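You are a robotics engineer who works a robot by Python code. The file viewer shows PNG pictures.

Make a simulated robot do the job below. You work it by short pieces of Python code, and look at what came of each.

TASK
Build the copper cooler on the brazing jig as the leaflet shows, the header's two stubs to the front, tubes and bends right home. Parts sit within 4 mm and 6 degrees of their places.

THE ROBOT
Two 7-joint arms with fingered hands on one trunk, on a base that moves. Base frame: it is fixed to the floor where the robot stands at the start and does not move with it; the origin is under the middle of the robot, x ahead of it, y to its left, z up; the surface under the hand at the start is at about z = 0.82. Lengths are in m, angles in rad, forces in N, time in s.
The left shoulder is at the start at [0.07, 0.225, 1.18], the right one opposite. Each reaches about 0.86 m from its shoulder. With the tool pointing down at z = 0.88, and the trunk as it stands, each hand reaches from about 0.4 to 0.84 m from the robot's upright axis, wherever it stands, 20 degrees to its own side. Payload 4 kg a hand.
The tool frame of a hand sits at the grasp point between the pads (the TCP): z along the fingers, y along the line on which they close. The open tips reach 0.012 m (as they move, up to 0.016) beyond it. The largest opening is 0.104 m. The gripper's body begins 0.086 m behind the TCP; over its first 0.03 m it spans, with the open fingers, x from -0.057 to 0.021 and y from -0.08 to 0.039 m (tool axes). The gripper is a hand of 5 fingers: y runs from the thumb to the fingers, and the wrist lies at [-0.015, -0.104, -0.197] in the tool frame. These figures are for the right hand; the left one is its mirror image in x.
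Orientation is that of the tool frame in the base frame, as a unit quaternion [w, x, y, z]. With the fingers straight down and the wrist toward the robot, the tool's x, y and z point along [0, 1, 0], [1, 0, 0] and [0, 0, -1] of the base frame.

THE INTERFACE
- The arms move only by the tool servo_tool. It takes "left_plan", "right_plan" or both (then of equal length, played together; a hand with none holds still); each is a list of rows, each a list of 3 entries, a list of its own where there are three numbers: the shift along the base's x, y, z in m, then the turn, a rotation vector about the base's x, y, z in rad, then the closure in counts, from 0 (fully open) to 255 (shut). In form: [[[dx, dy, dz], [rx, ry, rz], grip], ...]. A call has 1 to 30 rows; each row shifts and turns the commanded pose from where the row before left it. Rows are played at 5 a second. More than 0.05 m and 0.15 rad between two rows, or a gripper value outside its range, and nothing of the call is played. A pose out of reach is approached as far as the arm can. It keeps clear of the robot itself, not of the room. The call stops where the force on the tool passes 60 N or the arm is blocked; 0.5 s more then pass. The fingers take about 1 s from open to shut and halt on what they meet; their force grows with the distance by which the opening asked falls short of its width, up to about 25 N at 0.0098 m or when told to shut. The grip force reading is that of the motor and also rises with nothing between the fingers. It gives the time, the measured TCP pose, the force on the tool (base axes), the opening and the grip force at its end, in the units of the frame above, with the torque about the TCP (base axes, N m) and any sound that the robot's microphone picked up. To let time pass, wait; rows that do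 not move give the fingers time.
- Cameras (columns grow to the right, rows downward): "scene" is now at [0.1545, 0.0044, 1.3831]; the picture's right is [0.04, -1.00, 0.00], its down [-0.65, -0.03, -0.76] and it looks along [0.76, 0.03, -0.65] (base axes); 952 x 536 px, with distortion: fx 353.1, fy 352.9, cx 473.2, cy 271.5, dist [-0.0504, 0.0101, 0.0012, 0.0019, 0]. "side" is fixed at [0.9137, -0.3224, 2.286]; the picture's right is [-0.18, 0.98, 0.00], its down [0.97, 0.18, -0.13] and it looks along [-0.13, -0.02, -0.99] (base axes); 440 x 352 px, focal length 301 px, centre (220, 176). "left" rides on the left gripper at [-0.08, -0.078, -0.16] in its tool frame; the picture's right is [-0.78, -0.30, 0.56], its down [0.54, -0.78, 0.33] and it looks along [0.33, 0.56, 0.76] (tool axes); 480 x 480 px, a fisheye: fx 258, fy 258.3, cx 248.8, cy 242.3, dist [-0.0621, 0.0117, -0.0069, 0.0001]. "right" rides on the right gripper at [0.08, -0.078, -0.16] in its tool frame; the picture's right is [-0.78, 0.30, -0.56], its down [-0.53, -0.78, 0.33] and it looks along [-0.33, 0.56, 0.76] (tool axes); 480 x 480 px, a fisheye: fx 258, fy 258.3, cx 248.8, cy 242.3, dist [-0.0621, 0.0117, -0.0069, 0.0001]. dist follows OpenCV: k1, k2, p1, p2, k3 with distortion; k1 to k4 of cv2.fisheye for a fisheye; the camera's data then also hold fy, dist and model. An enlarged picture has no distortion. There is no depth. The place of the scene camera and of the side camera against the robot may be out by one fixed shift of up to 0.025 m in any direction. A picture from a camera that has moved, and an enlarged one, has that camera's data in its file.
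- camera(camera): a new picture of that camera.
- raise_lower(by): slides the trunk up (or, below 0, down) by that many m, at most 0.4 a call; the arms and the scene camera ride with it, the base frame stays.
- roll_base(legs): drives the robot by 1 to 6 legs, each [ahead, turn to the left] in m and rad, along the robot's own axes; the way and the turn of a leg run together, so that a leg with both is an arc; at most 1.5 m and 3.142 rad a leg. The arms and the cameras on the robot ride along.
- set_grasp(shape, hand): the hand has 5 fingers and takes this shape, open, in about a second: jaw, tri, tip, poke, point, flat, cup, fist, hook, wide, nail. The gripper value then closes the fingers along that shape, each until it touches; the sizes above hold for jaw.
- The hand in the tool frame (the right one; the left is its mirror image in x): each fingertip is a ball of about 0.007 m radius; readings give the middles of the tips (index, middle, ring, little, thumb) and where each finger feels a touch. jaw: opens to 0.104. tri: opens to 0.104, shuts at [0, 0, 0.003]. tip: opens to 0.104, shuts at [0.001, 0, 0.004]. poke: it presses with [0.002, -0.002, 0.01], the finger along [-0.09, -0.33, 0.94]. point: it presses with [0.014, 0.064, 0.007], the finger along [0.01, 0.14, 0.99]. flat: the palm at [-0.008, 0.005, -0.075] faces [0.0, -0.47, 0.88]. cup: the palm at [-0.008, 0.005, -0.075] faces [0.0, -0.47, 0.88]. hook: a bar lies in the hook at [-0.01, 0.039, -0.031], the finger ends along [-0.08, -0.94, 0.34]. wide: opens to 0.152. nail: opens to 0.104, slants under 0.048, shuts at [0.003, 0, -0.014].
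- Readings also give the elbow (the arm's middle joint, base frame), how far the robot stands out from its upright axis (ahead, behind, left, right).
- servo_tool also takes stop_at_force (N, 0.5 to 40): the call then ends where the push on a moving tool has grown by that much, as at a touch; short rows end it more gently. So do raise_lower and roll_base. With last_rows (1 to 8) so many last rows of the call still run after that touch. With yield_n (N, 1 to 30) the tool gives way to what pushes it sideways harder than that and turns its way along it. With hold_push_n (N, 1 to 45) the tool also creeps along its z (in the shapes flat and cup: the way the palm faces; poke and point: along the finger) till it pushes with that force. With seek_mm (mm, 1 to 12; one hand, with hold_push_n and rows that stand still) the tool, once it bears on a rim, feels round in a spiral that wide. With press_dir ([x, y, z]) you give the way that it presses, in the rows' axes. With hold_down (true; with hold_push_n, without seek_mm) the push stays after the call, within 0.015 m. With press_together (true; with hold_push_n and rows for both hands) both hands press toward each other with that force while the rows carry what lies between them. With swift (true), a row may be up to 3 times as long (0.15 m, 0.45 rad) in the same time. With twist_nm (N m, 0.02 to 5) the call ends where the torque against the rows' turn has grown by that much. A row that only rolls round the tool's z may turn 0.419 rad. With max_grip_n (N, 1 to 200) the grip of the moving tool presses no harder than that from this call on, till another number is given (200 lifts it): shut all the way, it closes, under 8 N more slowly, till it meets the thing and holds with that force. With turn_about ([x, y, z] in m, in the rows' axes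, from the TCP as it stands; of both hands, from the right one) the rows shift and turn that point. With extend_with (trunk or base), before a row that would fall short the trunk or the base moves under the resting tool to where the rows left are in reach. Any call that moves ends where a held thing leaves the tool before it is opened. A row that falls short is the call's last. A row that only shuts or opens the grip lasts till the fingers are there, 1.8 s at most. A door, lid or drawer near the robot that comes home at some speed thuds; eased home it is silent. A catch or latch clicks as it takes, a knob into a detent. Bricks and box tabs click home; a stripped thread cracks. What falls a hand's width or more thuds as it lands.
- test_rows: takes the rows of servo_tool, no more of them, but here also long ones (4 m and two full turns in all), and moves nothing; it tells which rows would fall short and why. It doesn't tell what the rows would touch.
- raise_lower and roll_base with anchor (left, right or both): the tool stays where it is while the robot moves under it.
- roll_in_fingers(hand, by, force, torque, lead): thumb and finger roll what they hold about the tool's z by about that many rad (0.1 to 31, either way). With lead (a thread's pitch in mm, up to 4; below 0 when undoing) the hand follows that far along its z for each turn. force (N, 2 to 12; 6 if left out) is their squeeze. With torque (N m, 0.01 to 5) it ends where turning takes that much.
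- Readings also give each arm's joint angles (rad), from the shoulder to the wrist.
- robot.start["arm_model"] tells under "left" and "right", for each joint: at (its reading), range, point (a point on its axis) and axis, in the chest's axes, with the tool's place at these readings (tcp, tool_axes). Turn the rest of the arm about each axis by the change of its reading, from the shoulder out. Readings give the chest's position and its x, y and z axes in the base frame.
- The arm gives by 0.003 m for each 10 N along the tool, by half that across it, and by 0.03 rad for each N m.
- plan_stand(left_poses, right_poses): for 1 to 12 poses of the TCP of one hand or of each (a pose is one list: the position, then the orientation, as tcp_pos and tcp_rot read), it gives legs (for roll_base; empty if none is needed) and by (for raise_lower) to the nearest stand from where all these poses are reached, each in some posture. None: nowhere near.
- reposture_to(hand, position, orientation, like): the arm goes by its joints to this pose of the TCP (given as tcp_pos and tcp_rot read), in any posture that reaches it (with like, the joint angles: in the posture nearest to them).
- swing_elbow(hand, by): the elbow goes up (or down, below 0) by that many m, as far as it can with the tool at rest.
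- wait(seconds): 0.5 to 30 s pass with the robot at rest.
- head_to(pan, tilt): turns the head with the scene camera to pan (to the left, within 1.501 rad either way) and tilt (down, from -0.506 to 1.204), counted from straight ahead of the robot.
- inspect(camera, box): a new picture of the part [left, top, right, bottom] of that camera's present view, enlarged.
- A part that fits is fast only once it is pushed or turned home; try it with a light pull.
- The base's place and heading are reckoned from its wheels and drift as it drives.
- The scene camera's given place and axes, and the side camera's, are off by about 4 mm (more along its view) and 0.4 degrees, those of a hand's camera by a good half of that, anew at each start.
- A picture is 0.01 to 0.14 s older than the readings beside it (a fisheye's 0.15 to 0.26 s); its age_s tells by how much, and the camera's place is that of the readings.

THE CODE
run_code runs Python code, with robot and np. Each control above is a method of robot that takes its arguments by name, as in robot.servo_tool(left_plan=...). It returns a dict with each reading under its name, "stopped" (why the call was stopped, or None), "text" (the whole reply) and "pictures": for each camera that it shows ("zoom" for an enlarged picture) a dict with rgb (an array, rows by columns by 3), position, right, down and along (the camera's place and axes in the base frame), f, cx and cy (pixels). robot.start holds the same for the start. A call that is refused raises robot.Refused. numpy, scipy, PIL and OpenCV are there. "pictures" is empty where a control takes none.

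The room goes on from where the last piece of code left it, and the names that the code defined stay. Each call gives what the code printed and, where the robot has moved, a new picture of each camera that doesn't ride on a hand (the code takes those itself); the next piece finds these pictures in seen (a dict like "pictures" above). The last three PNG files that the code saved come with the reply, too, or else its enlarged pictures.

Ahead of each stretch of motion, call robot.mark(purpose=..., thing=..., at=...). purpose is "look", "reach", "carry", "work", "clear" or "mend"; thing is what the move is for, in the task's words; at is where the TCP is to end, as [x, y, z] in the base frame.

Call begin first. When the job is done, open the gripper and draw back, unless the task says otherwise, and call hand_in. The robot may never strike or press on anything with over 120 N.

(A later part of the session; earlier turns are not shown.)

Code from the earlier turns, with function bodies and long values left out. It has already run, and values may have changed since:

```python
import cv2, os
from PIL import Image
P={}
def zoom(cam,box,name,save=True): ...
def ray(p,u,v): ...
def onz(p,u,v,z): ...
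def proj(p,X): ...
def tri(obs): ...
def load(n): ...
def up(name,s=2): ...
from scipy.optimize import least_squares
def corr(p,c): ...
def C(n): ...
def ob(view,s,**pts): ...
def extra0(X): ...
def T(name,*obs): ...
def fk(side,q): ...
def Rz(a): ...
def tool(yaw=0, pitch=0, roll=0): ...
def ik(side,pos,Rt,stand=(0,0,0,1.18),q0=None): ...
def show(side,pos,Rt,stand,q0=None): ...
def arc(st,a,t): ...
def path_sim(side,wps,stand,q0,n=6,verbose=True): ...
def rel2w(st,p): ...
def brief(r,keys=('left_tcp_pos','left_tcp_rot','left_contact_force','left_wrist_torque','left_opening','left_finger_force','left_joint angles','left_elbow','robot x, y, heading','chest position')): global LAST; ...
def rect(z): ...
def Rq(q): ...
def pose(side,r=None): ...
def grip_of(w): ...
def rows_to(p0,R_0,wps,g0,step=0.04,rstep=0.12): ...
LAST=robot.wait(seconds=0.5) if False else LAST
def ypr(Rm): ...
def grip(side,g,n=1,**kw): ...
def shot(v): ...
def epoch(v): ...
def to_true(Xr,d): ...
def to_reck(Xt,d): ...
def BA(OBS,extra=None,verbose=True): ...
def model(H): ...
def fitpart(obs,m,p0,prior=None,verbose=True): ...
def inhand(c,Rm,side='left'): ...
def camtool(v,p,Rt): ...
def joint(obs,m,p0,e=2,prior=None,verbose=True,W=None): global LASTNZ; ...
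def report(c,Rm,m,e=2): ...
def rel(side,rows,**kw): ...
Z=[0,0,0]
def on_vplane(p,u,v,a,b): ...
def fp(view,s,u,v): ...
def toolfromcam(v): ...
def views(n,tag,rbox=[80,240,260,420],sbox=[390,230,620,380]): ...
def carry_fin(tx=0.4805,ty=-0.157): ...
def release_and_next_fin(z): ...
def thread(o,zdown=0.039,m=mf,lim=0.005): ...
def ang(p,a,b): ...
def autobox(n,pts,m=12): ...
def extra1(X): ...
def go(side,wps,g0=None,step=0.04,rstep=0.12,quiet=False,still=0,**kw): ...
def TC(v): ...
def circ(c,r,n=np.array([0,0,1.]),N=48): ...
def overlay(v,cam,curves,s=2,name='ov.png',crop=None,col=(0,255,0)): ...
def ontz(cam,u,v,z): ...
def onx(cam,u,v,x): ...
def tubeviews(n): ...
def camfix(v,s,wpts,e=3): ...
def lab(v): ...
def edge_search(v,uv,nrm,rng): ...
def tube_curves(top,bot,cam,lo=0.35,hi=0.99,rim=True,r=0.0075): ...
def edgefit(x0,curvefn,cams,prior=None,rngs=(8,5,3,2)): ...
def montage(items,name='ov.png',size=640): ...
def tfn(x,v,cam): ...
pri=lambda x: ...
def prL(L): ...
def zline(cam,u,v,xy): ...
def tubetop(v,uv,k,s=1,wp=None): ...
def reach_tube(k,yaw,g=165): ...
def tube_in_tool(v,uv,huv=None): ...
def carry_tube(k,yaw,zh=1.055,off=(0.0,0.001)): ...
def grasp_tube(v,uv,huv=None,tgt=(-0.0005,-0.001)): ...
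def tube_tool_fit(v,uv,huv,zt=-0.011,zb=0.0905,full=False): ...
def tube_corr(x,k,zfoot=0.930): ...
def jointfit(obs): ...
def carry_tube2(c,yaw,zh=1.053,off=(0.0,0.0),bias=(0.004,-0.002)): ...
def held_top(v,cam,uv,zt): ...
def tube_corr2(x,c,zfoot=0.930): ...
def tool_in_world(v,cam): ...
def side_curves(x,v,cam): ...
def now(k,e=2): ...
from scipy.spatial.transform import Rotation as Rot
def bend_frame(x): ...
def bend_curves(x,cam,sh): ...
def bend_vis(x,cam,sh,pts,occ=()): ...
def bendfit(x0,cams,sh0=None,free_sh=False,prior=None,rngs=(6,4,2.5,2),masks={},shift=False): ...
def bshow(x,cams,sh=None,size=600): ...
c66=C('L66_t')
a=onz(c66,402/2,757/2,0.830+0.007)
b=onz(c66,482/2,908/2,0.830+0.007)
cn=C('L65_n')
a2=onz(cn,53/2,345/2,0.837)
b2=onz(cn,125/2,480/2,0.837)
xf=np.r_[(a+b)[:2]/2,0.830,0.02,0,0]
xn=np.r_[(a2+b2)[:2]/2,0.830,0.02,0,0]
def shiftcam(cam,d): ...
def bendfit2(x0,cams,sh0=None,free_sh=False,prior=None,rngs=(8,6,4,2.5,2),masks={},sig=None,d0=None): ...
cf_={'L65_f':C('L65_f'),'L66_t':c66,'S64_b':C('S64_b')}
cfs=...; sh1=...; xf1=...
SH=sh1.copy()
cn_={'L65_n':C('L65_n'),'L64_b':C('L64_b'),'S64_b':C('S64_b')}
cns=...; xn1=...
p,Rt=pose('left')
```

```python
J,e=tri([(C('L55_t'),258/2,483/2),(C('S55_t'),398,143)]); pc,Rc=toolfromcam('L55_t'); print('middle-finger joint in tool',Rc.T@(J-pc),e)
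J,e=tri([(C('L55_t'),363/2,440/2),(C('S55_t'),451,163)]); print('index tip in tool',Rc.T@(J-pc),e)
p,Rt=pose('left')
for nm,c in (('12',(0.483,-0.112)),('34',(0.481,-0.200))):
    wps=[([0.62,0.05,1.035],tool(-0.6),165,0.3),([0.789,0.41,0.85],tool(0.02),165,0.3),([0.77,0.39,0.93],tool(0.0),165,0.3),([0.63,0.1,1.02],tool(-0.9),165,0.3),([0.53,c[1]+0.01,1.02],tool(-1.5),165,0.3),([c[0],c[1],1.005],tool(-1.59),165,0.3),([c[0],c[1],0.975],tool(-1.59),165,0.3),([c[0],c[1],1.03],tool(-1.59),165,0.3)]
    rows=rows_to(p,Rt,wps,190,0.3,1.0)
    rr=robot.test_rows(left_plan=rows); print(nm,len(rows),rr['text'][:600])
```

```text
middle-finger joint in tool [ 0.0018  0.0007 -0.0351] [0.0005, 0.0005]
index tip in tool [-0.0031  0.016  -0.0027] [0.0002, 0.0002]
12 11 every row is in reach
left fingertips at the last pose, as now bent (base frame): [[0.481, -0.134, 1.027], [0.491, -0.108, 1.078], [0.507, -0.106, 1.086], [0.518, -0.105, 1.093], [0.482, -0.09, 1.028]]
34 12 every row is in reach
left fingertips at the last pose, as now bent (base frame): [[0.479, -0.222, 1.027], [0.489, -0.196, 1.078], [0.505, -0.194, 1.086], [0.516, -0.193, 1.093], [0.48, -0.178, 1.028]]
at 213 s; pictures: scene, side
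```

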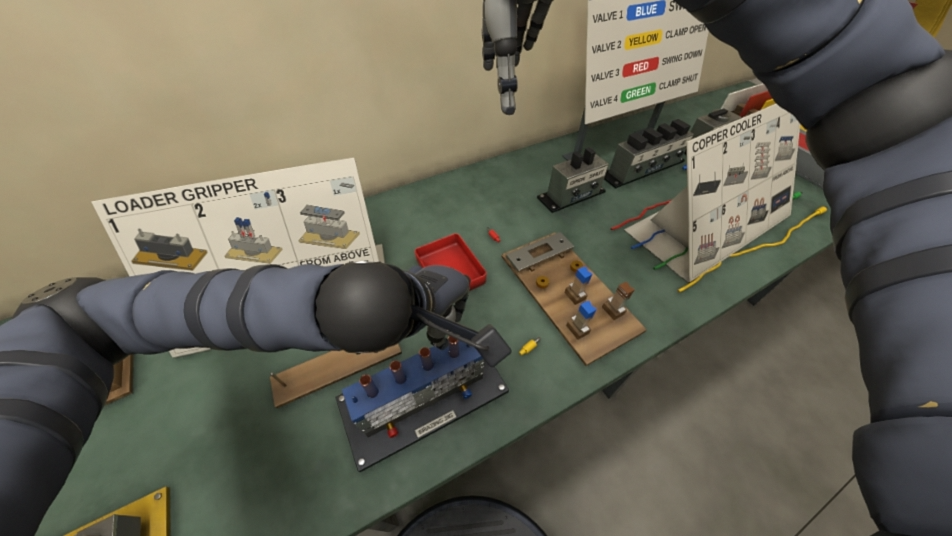

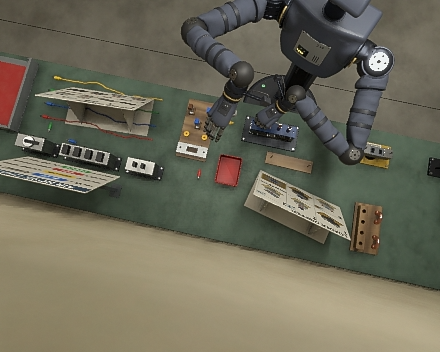

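```python
c55,_=jointfit({'L55_t':(2,{'c3':(496.5,409),'c4':(468.5,261.5),'cFR':(524,112),'cBR':(376,187),'tipR':(414,150),'tipL':(564,941),'bFR':(709,164),'T2':(421,542),'T1':(455,783)}),
 'S55_t':(1,{'c3':(522.5,203),'c4':(602.5,164),'cBL':(254,279),'cFL':(282,377),'cFR':(693,171),'cBR':(648,94),'tipL':(289,300.5),'tipR':(649,121),'bFL':(311.5,506.5),'bFR':(748.3,269),'bBL':(251.5,306),'T2':(421,203.5)})})
pw,Rw=tool_in_world('L55_t',c55['L55_t']); print(pw)
a=cv2.resize(P['S55_t']['rgb'][100:260,330:510],None,fx=5,fy=5,interpolation=cv2.INTER_CUBIC); a=np.clip(255*(a/255.)**0.6,0,255).astype(np.uint8)
b=cv2.resize(P['L55_t']['rgb'][160:320,60:240],None,fx=5,fy=5,interpolation=cv2.INTER_CUBIC); b=np.clip(255*(b/255.)**0.6,0,255).astype(np.uint8)
tips=np.array([[-0.0005,0.02,0.0039],[0.0085,-0.0039,-0.0471],[0.0008,-0.0209,0.0026]])
for im,cam,o in ((a,c55['S55_t'],(330,100)),(b,c55['L55_t'],(60,160))):
    for q in (proj(cam,pw+tips@Rw.T)-o)*5: cv2.circle(im,tuple(int(v) for v in q),4,(0,255,0),-1)
Image.fromarray(np.hstack([a,b])).save('ov.png')
```

```text
plate shift [ 0.0002  0.001  -0.0007] rms 0.48075830851280554
[ 0.4786 -0.1314  0.9864]
at 213 s; pictures: ov.png
```

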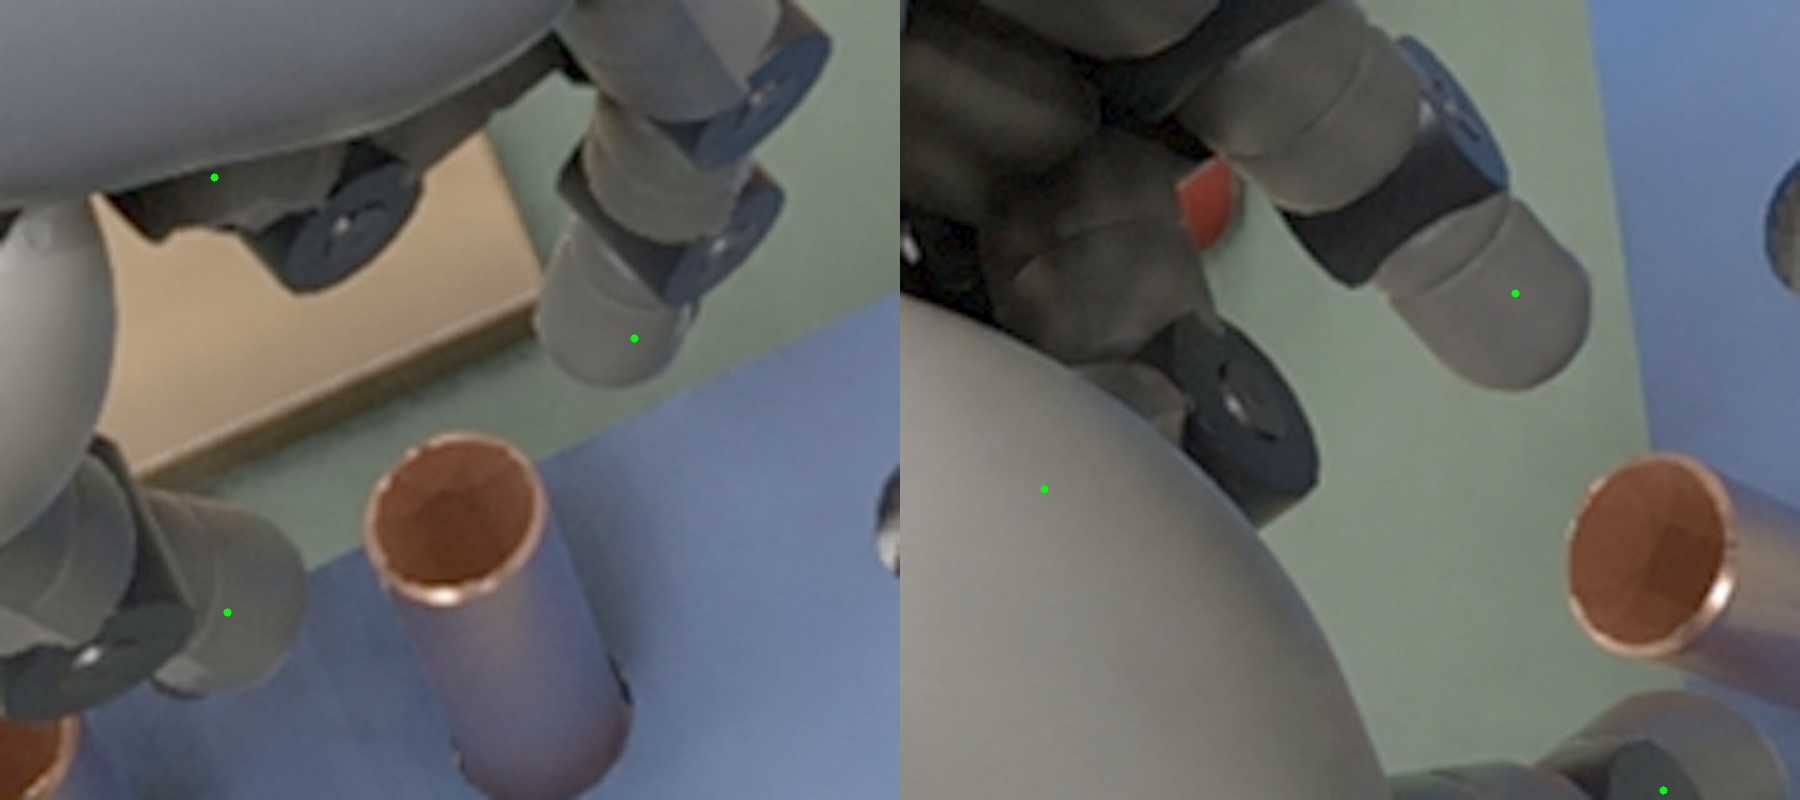

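```python
def tt_(s,l):
    J,e=tri([(c55['S55_t'],330+s[0]/5,100+s[1]/5),(c55['L55_t'],60+(l[0]-900)/5,160+l[1]/5)]); return Rw.T@(J-pw),e
print('mid DIP',tt_((352,228),(1245,400)))
print('index DIP',tt_((724,238),(1458,108)))
print('index tip',tt_((612,315),(1510,310)))
```

```text
mid DIP (array([ 0.0049,  0.0037, -0.0312]), [0.0011, 0.0011])
index DIP (array([-0.0055,  0.0297, -0.0085]), [0.0015, 0.0015])
index tip (array([0.002 , 0.0198, 0.0048]), [0.001, 0.001])
at 213 s; pictures: none, as the robot has not moved
```

```python
p,Rt=pose('left'); y0=ypr(Rt)[0]; yaw=0.021; t=np.array([xn1[0],xn1[1],0.893]); g=65
robot.mark(purpose='reach',thing='bend',at=[t[0],t[1],0.8545])
r=go('left',[([p[0]+0.03,p[1]+0.02,1.018],tool(y0+0.02),170),([0.60,0.05,1.025],tool(0.65*y0+0.35*yaw),120,0.045),([t[0]-0.05,t[1]-0.06,0.955],tool(yaw-0.05),g,0.045),([t[0]-0.008,t[1]-0.008,0.915],tool(yaw),g,0.035),(t,tool(yaw),g,0.02)],still=2,rstep=0.14)
print(r['left_fingertips'])
zoom('left',[170,170,370,370],'L70_t',False);up('L70_t')
zoom('scene',[0,320,120,440],'S70_b')
zoom('scene',[310,300,520,470],'S70_t',False); zoom('right',[0,300,130,430],'R70_t',False)
```

```text
stopped: None | clock 214.9
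  left_tcp_pos [0.5683, -0.0436, 1.0255]
  left_contact_force [1.0, -0.3, 0.2]
  left_wrist_torque [0.02, -0.03, 0.02]
  left_opening 0.0471
  left_finger_force 0.0
  left_joint angles [1.148, 1.173, -1.248, 2.512, 0.866, -1.33, 1.07]
  left_elbow [0.5225, 0.3399, 1.1972]
  chest position [0.1282, -0.0549, 1.2521]
  >> left hand out of reach, approached as far as the arm can: row 6 (row 6: joint 4 at its end (1 is at the shoulder); short by 0.011 m and 0.017 rad)
  >> left joints allow a turn about the tool's z of: [4.189, 0.0]
  ypr [-0.6882 -0.0071 -0.0011]
[[0.0006, 0.0308, 0.0046], [0.0093, -0.0041, -0.0477], [0.025, -0.0064, -0.0547], [0.0353, -0.0079, -0.0623], [-0.0001, -0.0313, 0.0034]]
at 215 s; pictures: scene, side, L70_t.png, S70_b.png
```

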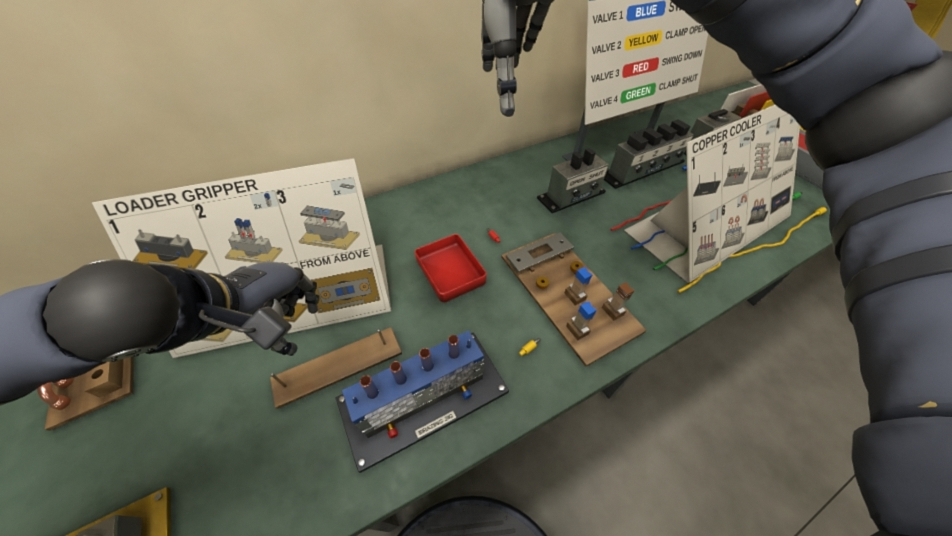

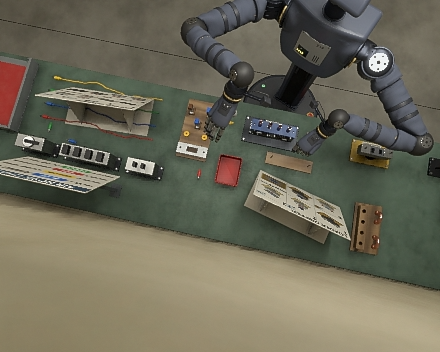

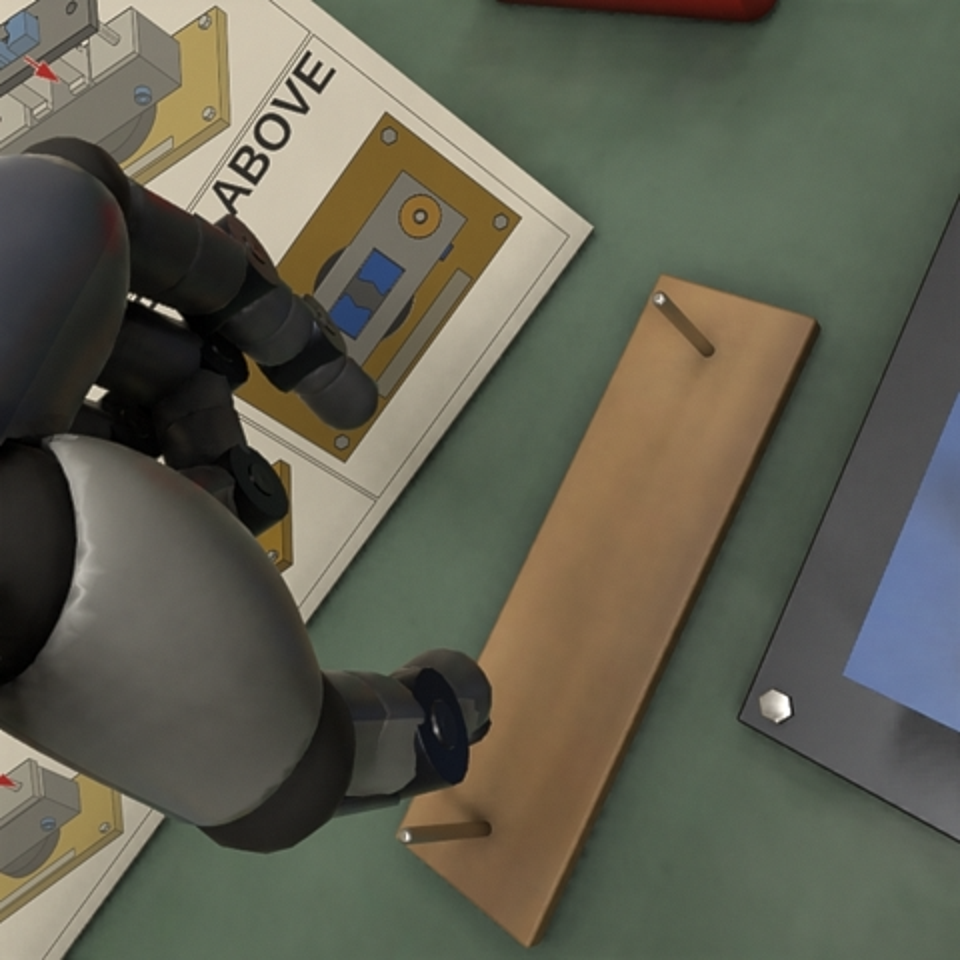

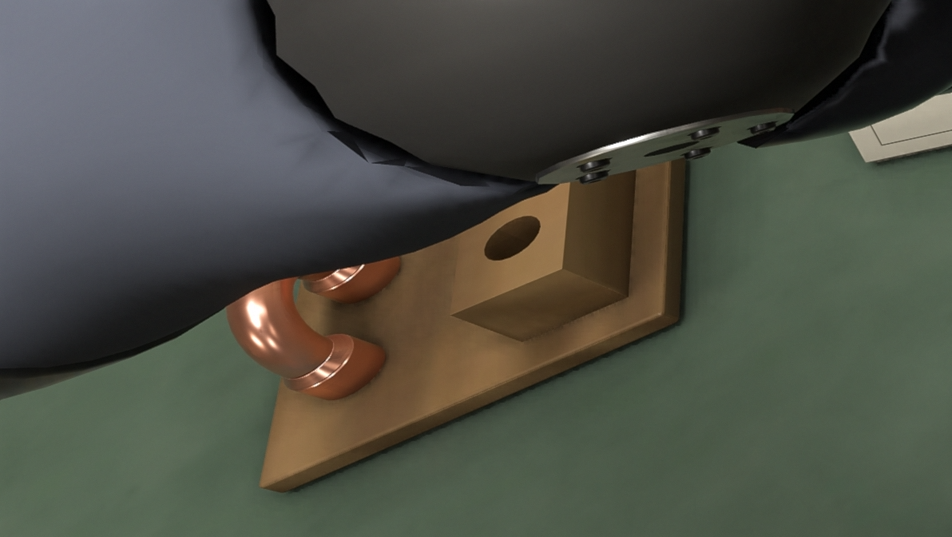

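```python
p,Rt=pose('left'); y0=ypr(Rt)[0]
wps=[([0.64,0.08,1.015],tool(-0.5),100,0.045),([t[0]-0.05,t[1]-0.07,0.955],tool(yaw-0.05),g,0.045),([t[0]-0.008,t[1]-0.008,0.915],tool(yaw),g,0.035),(t,tool(yaw),g,0.02)]
rows=rows_to(p,Rt,wps,135,0.04,0.14)
rr=robot.test_rows(left_plan=rows); print(len(rows),rr['text'][:600],t)
```

```text
16 every row is in reach
left fingertips at the last pose, as now bent (base frame): [[0.819, 0.412, 0.887], [0.784, 0.42, 0.938], [0.78, 0.436, 0.946], [0.779, 0.447, 0.953], [0.757, 0.411, 0.888]] [0.7889 0.4121 0.893 ]
at 215 s; pictures: scene, side
```

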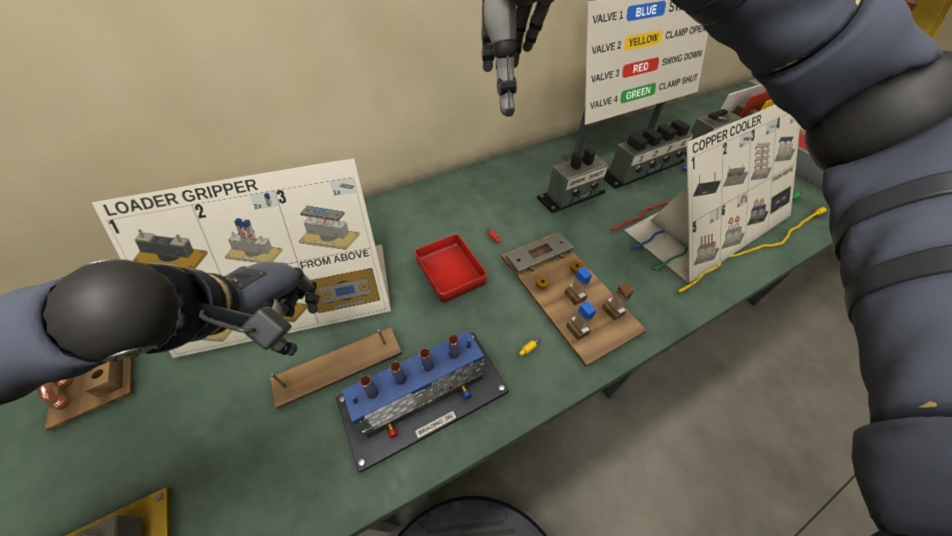

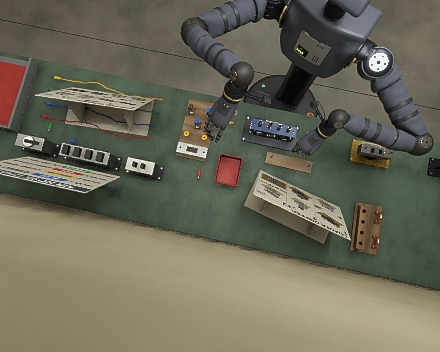

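```python
robot.mark(purpose='reach',thing='bend',at=[t[0],t[1],0.8545])
r=go('left',wps,g0=135,still=2,rstep=0.14)
print(r['left_fingertips'])
zoom('left',[170,170,370,370],'L71_t',False);up('L71_t')
zoom('scene',[0,320,120,440],'S71_b')
zoom('scene',[310,300,520,470],'S71_t',False); zoom('right',[0,300,130,430],'R71_t',False)
```

```text
stopped: None | clock 218.8
  left_tcp_pos [0.7875, 0.4113, 0.892]
  left_contact_force [-0.7, -0.6, -0.1]
  left_wrist_torque [0.01, 0.0, 0.03]
  left_opening 0.0767
  left_finger_force 0.0
  left_joint angles [0.874, 1.611, -1.459, 1.33, 1.599, -0.37, 0.22]
  left_elbow [0.4202, 0.4228, 1.2493]
  chest position [0.1267, -0.0551, 1.2516]
  >> left_mean force: [0.46, 0.24, -0.24]
  >> right_mean force: [0.19, -0.37, -0.67]
  >> left joints allow a turn about the tool's z of: [0.0, 0.0]
  ypr [0.0141 0.0043 0.0042]
[[0.0003, 0.0457, 0.0038], [0.0093, -0.0041, -0.0477], [0.025, -0.0064, -0.0547], [0.0353, -0.0079, -0.0623], [0.0, -0.0457, 0.003]]
at 219 s; pictures: scene, side, L71_t.png, S71_b.png
```

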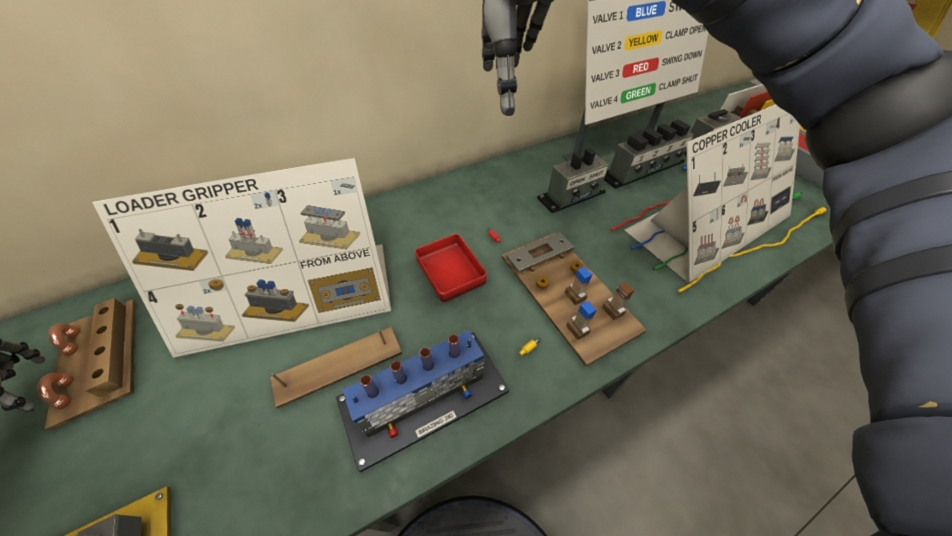

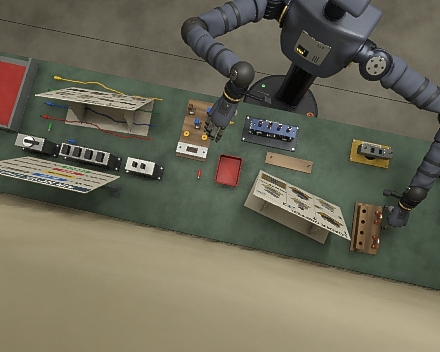

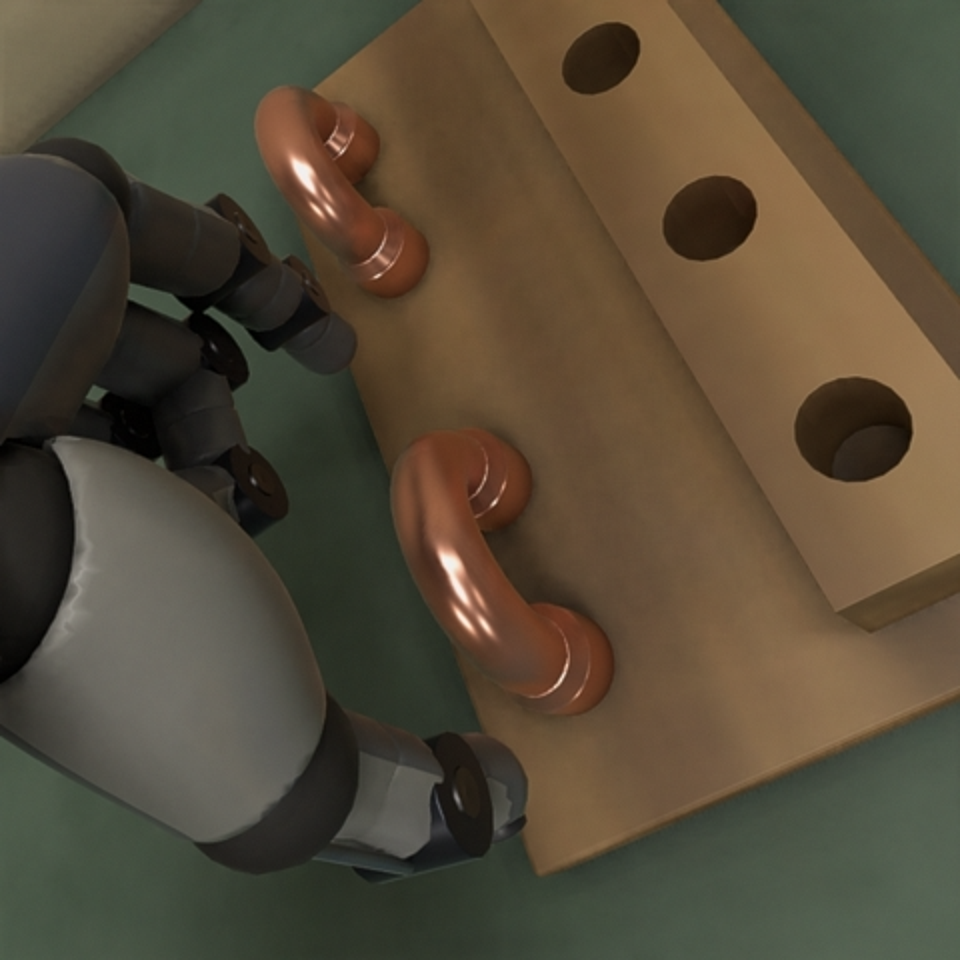

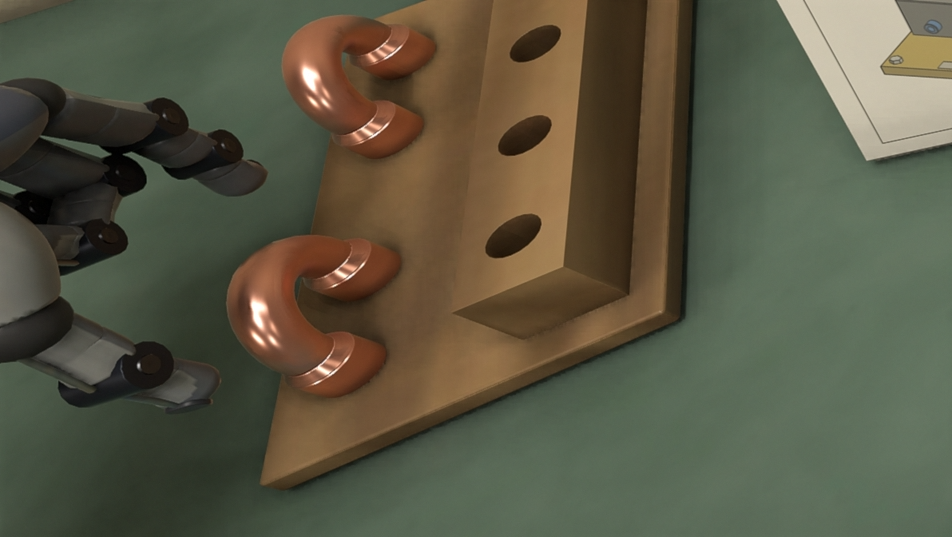

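```python
def bend_in_tool(x,v,cam):
    pw,Rw=tool_in_world(v,cam); o,Rb=bend_frame(x)
    ot=Rw.T@(o-pw); Rr=Rw.T@Rb
    print('base in tool',ot,'neck centre',Rw.T@(o+Rb@[0,0,0.022]-pw),'long axis',Rr[:,0],'up',Rr[:,2]); return ot,Rr
cn_={'L71_t':C('L71_t'),'S71_b':C('S71_b')}
xn2,_,cns=bendfit2(xn1,cn_,prior=lambda x:np.r_[x[4:6]/0.002,(x[2]-0.829)/0.0003],sig={'L71_t':0.0008,'S71_b':0.003},rngs=(8,6,4,2.5,2),d0={'S71_b':np.array([-0.0015,-0.0005,-0.001])})
print(xn2); ot,Rr=bend_in_tool(xn2,'L71_t',cns['L71_t'])
xf2,_,cfs=bendfit2(xf1,cn_,prior=lambda x:np.r_[x[4:6]/0.002,(x[2]-0.829)/0.0003],sig={'L71_t':0.0008,'S71_b':0.003},rngs=(6,4,2.5,2),d0={'S71_b':np.array([-0.0015,-0.0005,-0.001])}); print(xf2)
bshow(xn2,cns)
print(toolfromcam('L71_t')[0],pose('left')[0])
print([ (j['range'],) for j in robot.start['arm_model']['left']['joints']] if 'joints' in robot.start['arm_model']['left'] else robot.start['arm_model']['left'].keys())
```

```text
bend fit median |r| 0.22 cam shifts [ 0.   0.1 -0.6 -0.5 -0.7 -1.4]
[ 0.7894  0.4112  0.8294  0.0236 -0.0012 -0.0002]
base in tool [-0.      0.0013  0.0618] neck centre [0.0001 0.0013 0.0398] long axis [0.0063 1.     0.0024] up [ 0.0038  0.0024 -1.    ]
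 bend fit median |r| 0.19 cam shifts [-0.   0.1 -0.5  0.4 -1.1 -0.7]
[ 0.9073  0.4139  0.8293  0.0218 -0.0008 -0.0009]
[0.7879 0.411  0.8918] [0.7875 0.4113 0.892 ]
dict_keys(['at', 'range', 'point', 'axis', 'slides', 'tcp', 'tool_axes'])
at 219 s; pictures: ov.png
```

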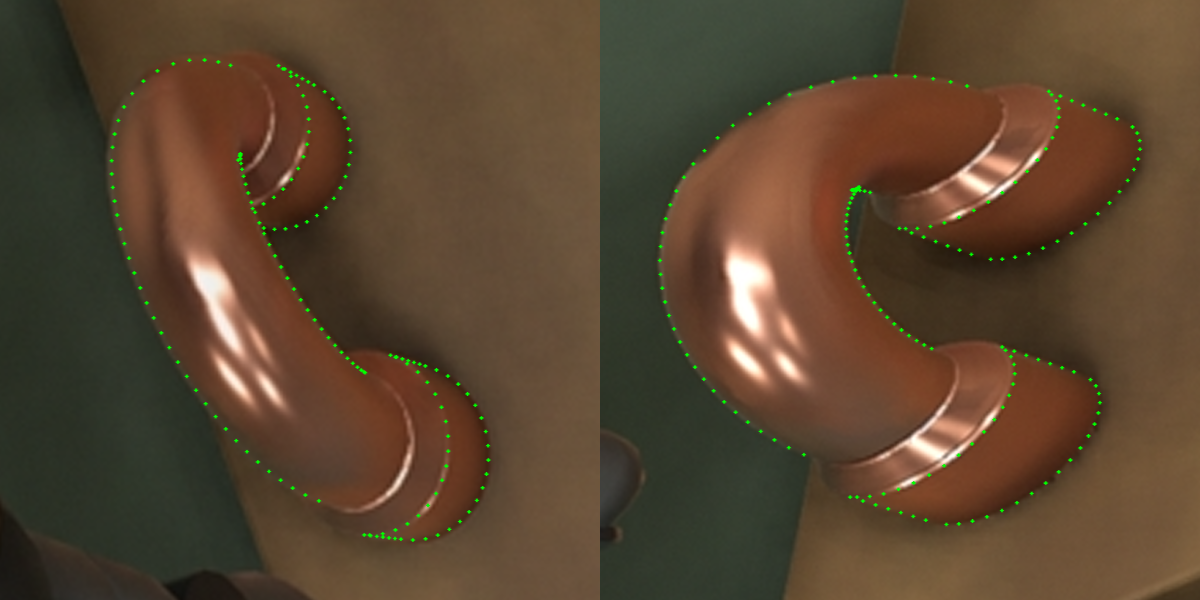

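```python
print(robot.start['arm_model']['left']['range'])
rows=[([0.0007,0,-0.012],Z,70),([0.0003,0,-0.013],Z,75),([0,0,-0.0075],Z,82),([0,0,-0.0035],Z,86),(Z,Z,86)]
rr=robot.test_rows(left_plan=[[list(a),list(b),g_] for a,b,g_ in rows]); print(rr['text'][:300])
assert 'every row' in rr['text']
r=rel('left',rows+[(Z,Z,86)])
print(r['left_fingertips'],r.get('left_touch'),r['left_joint angles'])
zoom('left',[170,170,370,370],'L72_t',False);up('L72_t')
zoom('scene',[0,320,120,440],'S72_b')
```

```text
[[-1.15192, 2.96706], [-0.40143, 2.56563], [-2.56563, 2.56563], [0.03491, 2.51327], [-2.86234, 2.86234], [-2.00713, 2.00713], [-3.00197, 3.00197]]
every row is in reach
left fingertips at the last pose, as now bent (base frame): [[0.834, 0.412, 0.851], [0.785, 0.42, 0.902], [0.781, 0.436, 0.91], [0.78, 0.447, 0.917], [0.743, 0.41, 0.852]]
stopped: None | clock 220.0
  left_tcp_pos [0.7886, 0.41, 0.8541]
  left_contact_force [0.5, 0.3, 0.9]
  left_wrist_torque [0.02, 0.01, 0.01]
  left_opening 0.0691
  >> left_mean force: [0.31, 0.04, -0.16]
  >> right_mean force: [-0.12, 0.04, -0.27]
  >> left joints allow a turn about the tool's z of: [0.0, 0.0]
  ypr [0.0141 0.0043 0.0042]
[[-0.0001, 0.0413, 0.004], [0.0093, -0.0041, -0.0477], [0.025, -0.0064, -0.0547], [0.0372, -0.0075, -0.0615], [-0.0003, -0.0437, 0.0034]] None [0.824, 1.543, -1.494, 1.257, 1.641, -0.288, 0.192]
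at 220 s; pictures: scene, side, L72_t.png, S72_b.png
```

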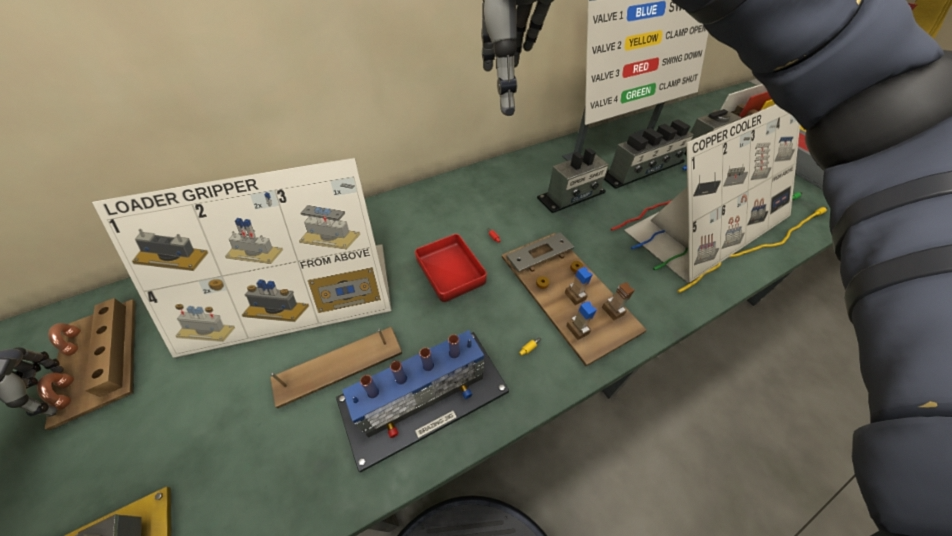

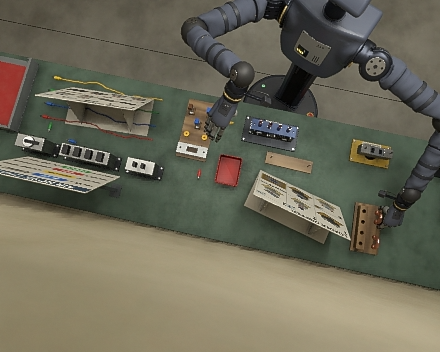

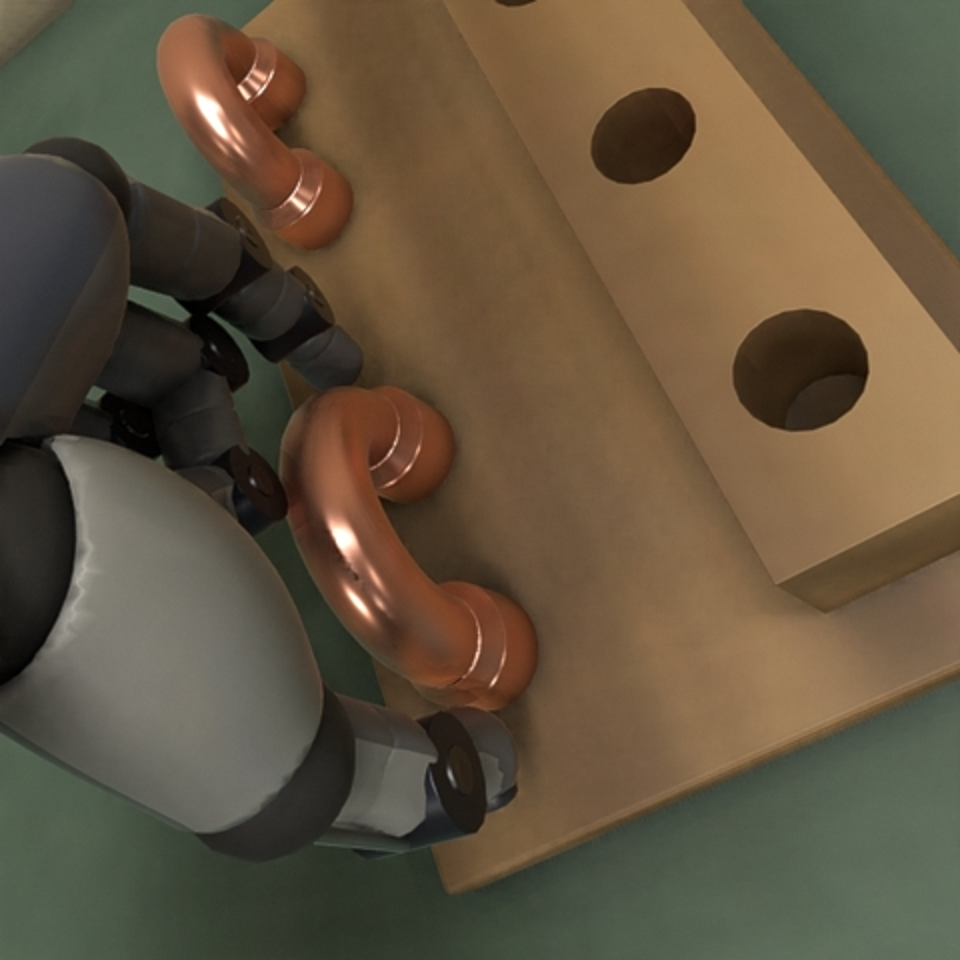

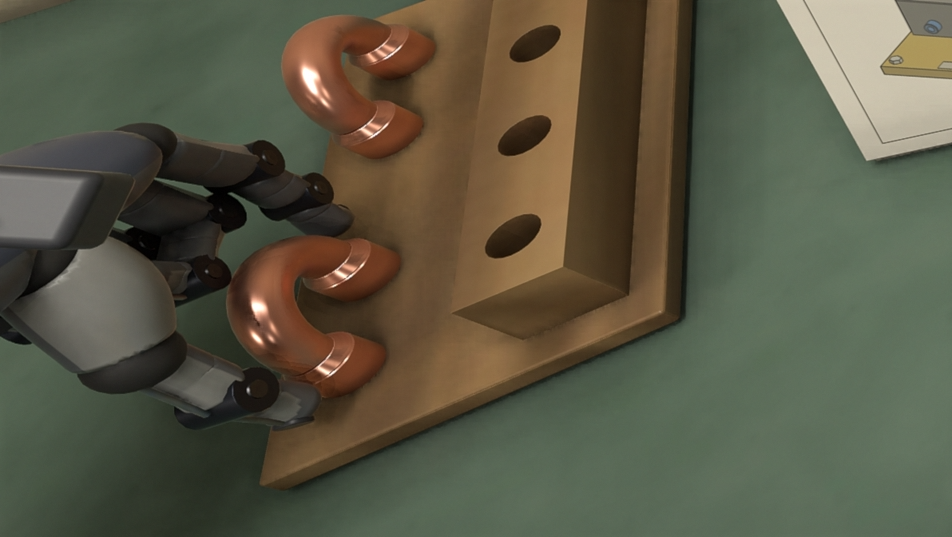

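```python
cn_={'L72_t':C('L72_t'),'S72_b':C('S72_b')}
xn3,_,cns=bendfit2(xn2,cn_,prior=lambda x:np.r_[x[4:6]/0.002,(x[2]-0.829)/0.0003],sig={'L72_t':0.0008,'S72_b':0.003},rngs=(8,6,4,2.5,2),d0={'S72_b':np.array([-0.0005,-0.0007,-0.0014])})
print(xn3); ot,Rr=bend_in_tool(xn3,'L72_t',cns['L72_t'])
pw,Rw=tool_in_world('L72_t',cns['L72_t']); tips=np.array(LAST['left_fingertips'])[[0,4]]
it=[]
for v,c in cns.items():
    pts=np.vstack(bend_curves(xn3,c,SH)); cu=[pts[bend_vis(xn3,c,SH,pts)]]
    for q in tips:
        w=pw+Rw@q; cu.append(circ(w,0.007,n=w-c['position'],N=30))
    it.append((v,c,cu))
montage(it,size=800)
```

```text
bend fit median |r| 0.22 cam shifts [ 0.   0.  -0.9 -0.6 -0.3 -0.9]
[ 0.7895  0.412   0.8295  0.0203 -0.0014 -0.0003]
base in tool [0.0005 0.0006 0.0242] neck centre [0.0006 0.0007 0.0022] long axis [0.0046 1.     0.0038] up [ 0.0041  0.0038 -1.    ]
at 220 s; pictures: ov.png
```

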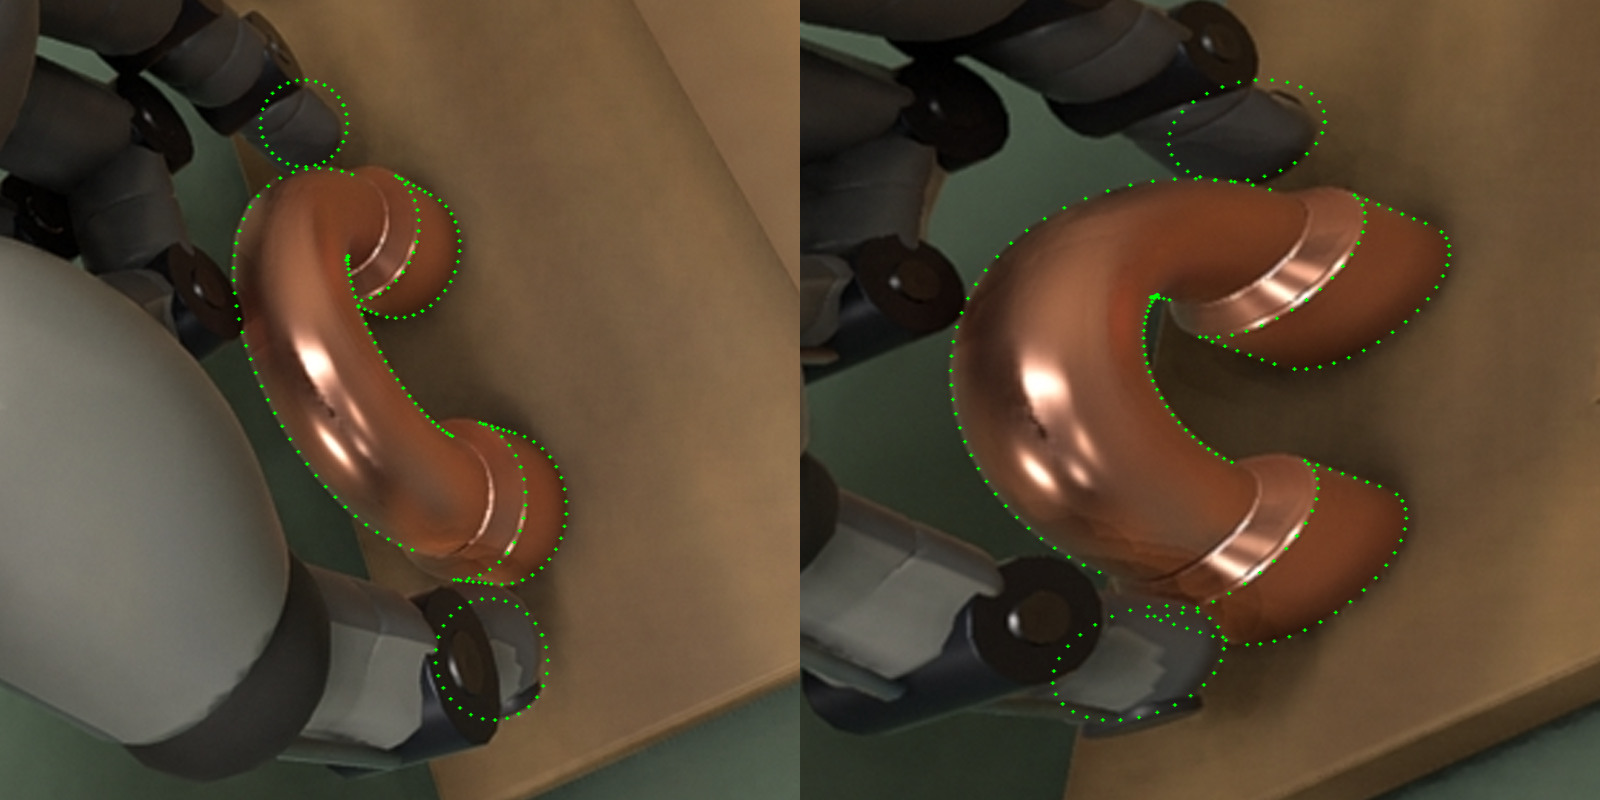

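```python
r=rel('left',[([0.001,0,0],Z,92),(Z,Z,255)],max_grip_n=10)
print(r['left_fingertips'][0],r['left_fingertips'][4],r.get('left_touch'),r['left_finger_force'],r['left_opening'])
zoom('left',[170,170,370,370],'L73_t',False);up('L73_t')
zoom('scene',[0,320,120,440],'S73_b')
```

```text
stopped: None | clock 221.1
  left_tcp_pos [0.7891, 0.4117, 0.8559]
  left_contact_force [0.3, 0.9, 0.8]
  left_wrist_torque [0.02, 0.02, 0.02]
  left_opening 0.0556
  >> left_touch: [[-0.0014, 0.031, 0.0064], -, -, -, [-0.0025, -0.0312, 0.0063]]
  >> left joints allow a turn about the tool's z of: [0.0, 0.0]
  ypr [0.017  0.0043 0.0042]
[-0.0007, 0.0336, 0.0048] [-0.0004, -0.0353, 0.0037] [[-0.0014, 0.031, 0.0064], None, None, None, [-0.0025, -0.0312, 0.0063]] 5.3 0.0556
at 221 s; pictures: scene, side, L73_t.png, S73_b.png
```

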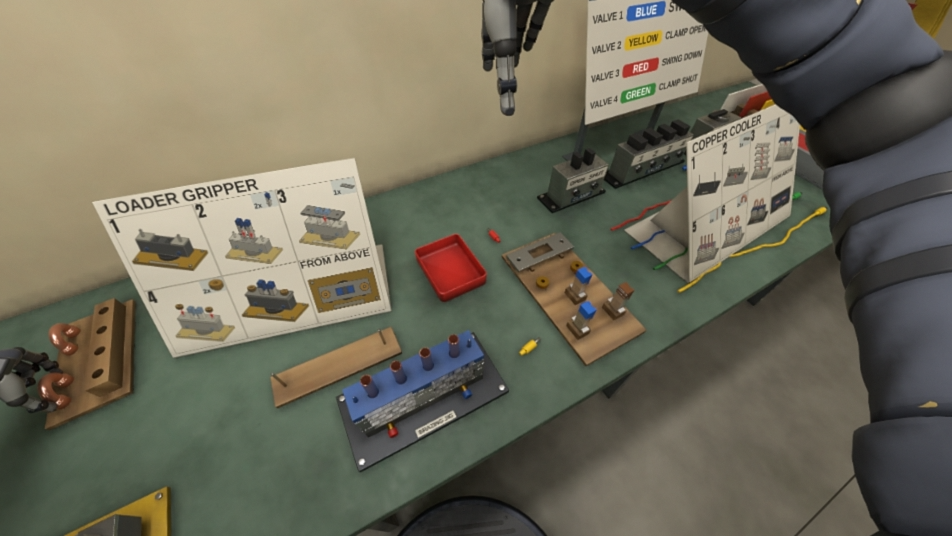

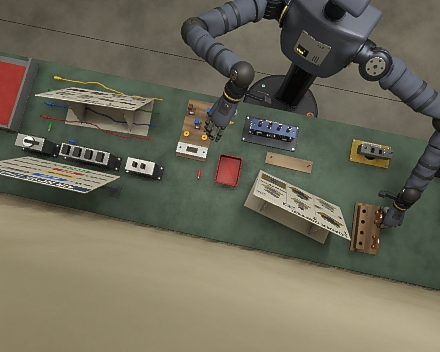

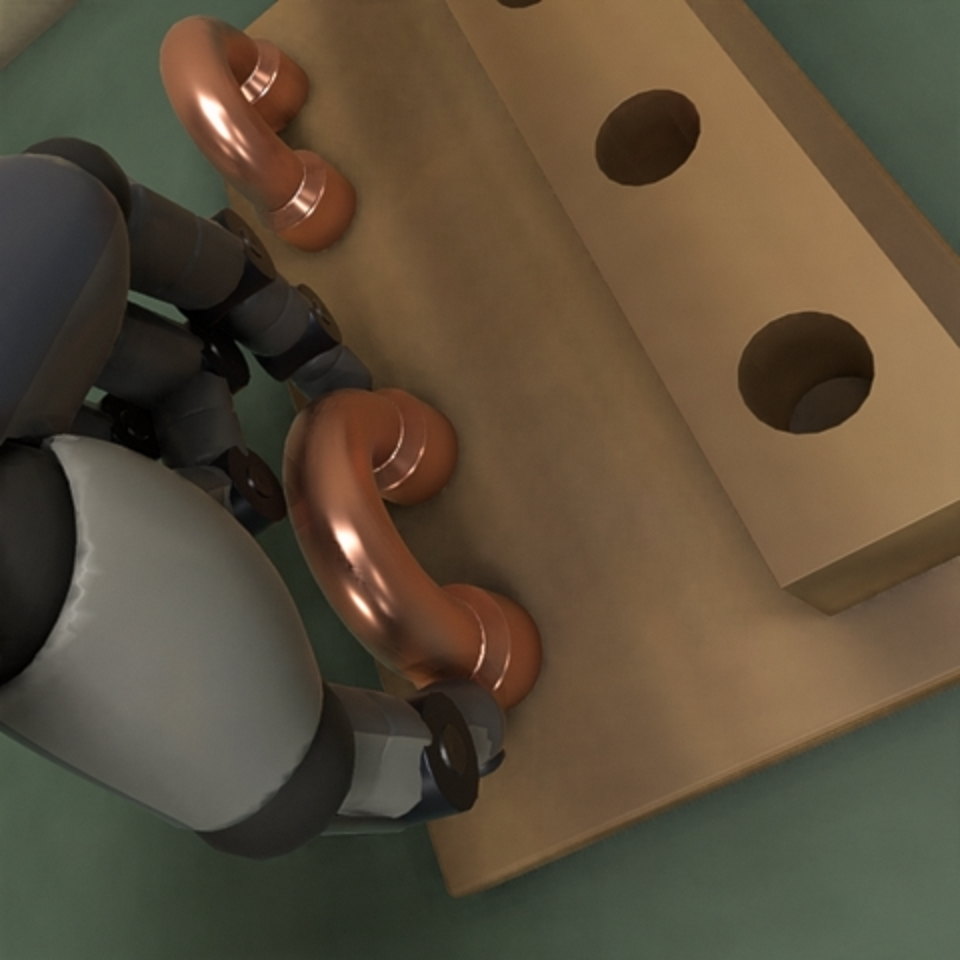

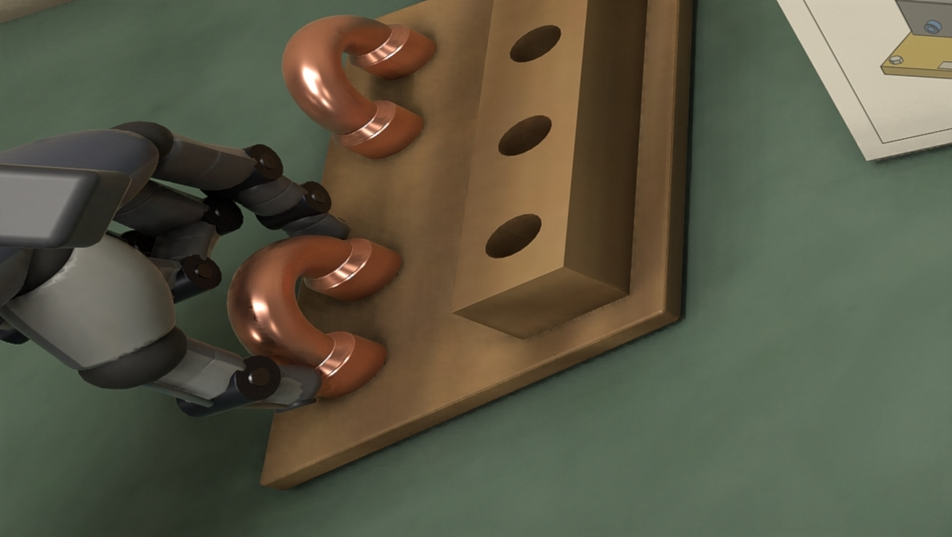

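```python
robot.mark(purpose='carry',thing='bend',at=[0.483,-0.112,0.985])
r=rel('left',[([0,0,0.003],Z,None),([0,0,0.004],Z,None),([0,0,0.004],Z,None),(Z,Z,None),(Z,Z,None)])
print(r['left_fingertips'][0],r['left_fingertips'][4],r.get('left_touch'),r['left_finger_force'],r['left_opening'])
zoom('left',[170,170,370,370],'L74_t',False);up('L74_t')
zoom('scene',[0,320,120,440],'S74_b')
```

```text
stopped: stopped in row 5 (left hand): the held thing left the tool; the commanded pose is now the measured one | clock 222.7
  left_tcp_pos [0.79, 0.4118, 0.8653]
  left_contact_force [0.2, -0.3, 0.9]
  left_wrist_torque [0.03, -0.03, -0.02]
  left_opening 0.0211
  >> left_mean force: [-0.23, 0.08, 0.61]
  >> right_mean force: [-0.14, 0.18, 0.01]
  >> left joints allow a turn about the tool's z of: [0.0, 0.0]
  >> stopped in row 5 (left hand): the held thing left the tool; the commanded pose is now the measured one
  ypr [0.0141 0.0043 0.0042]
[-0.0006, 0.017, 0.0039] [-0.0004, -0.0191, 0.0032] None 0.1 0.0211
at 223 s; pictures: scene, side, L74_t.png, S74_b.png
```

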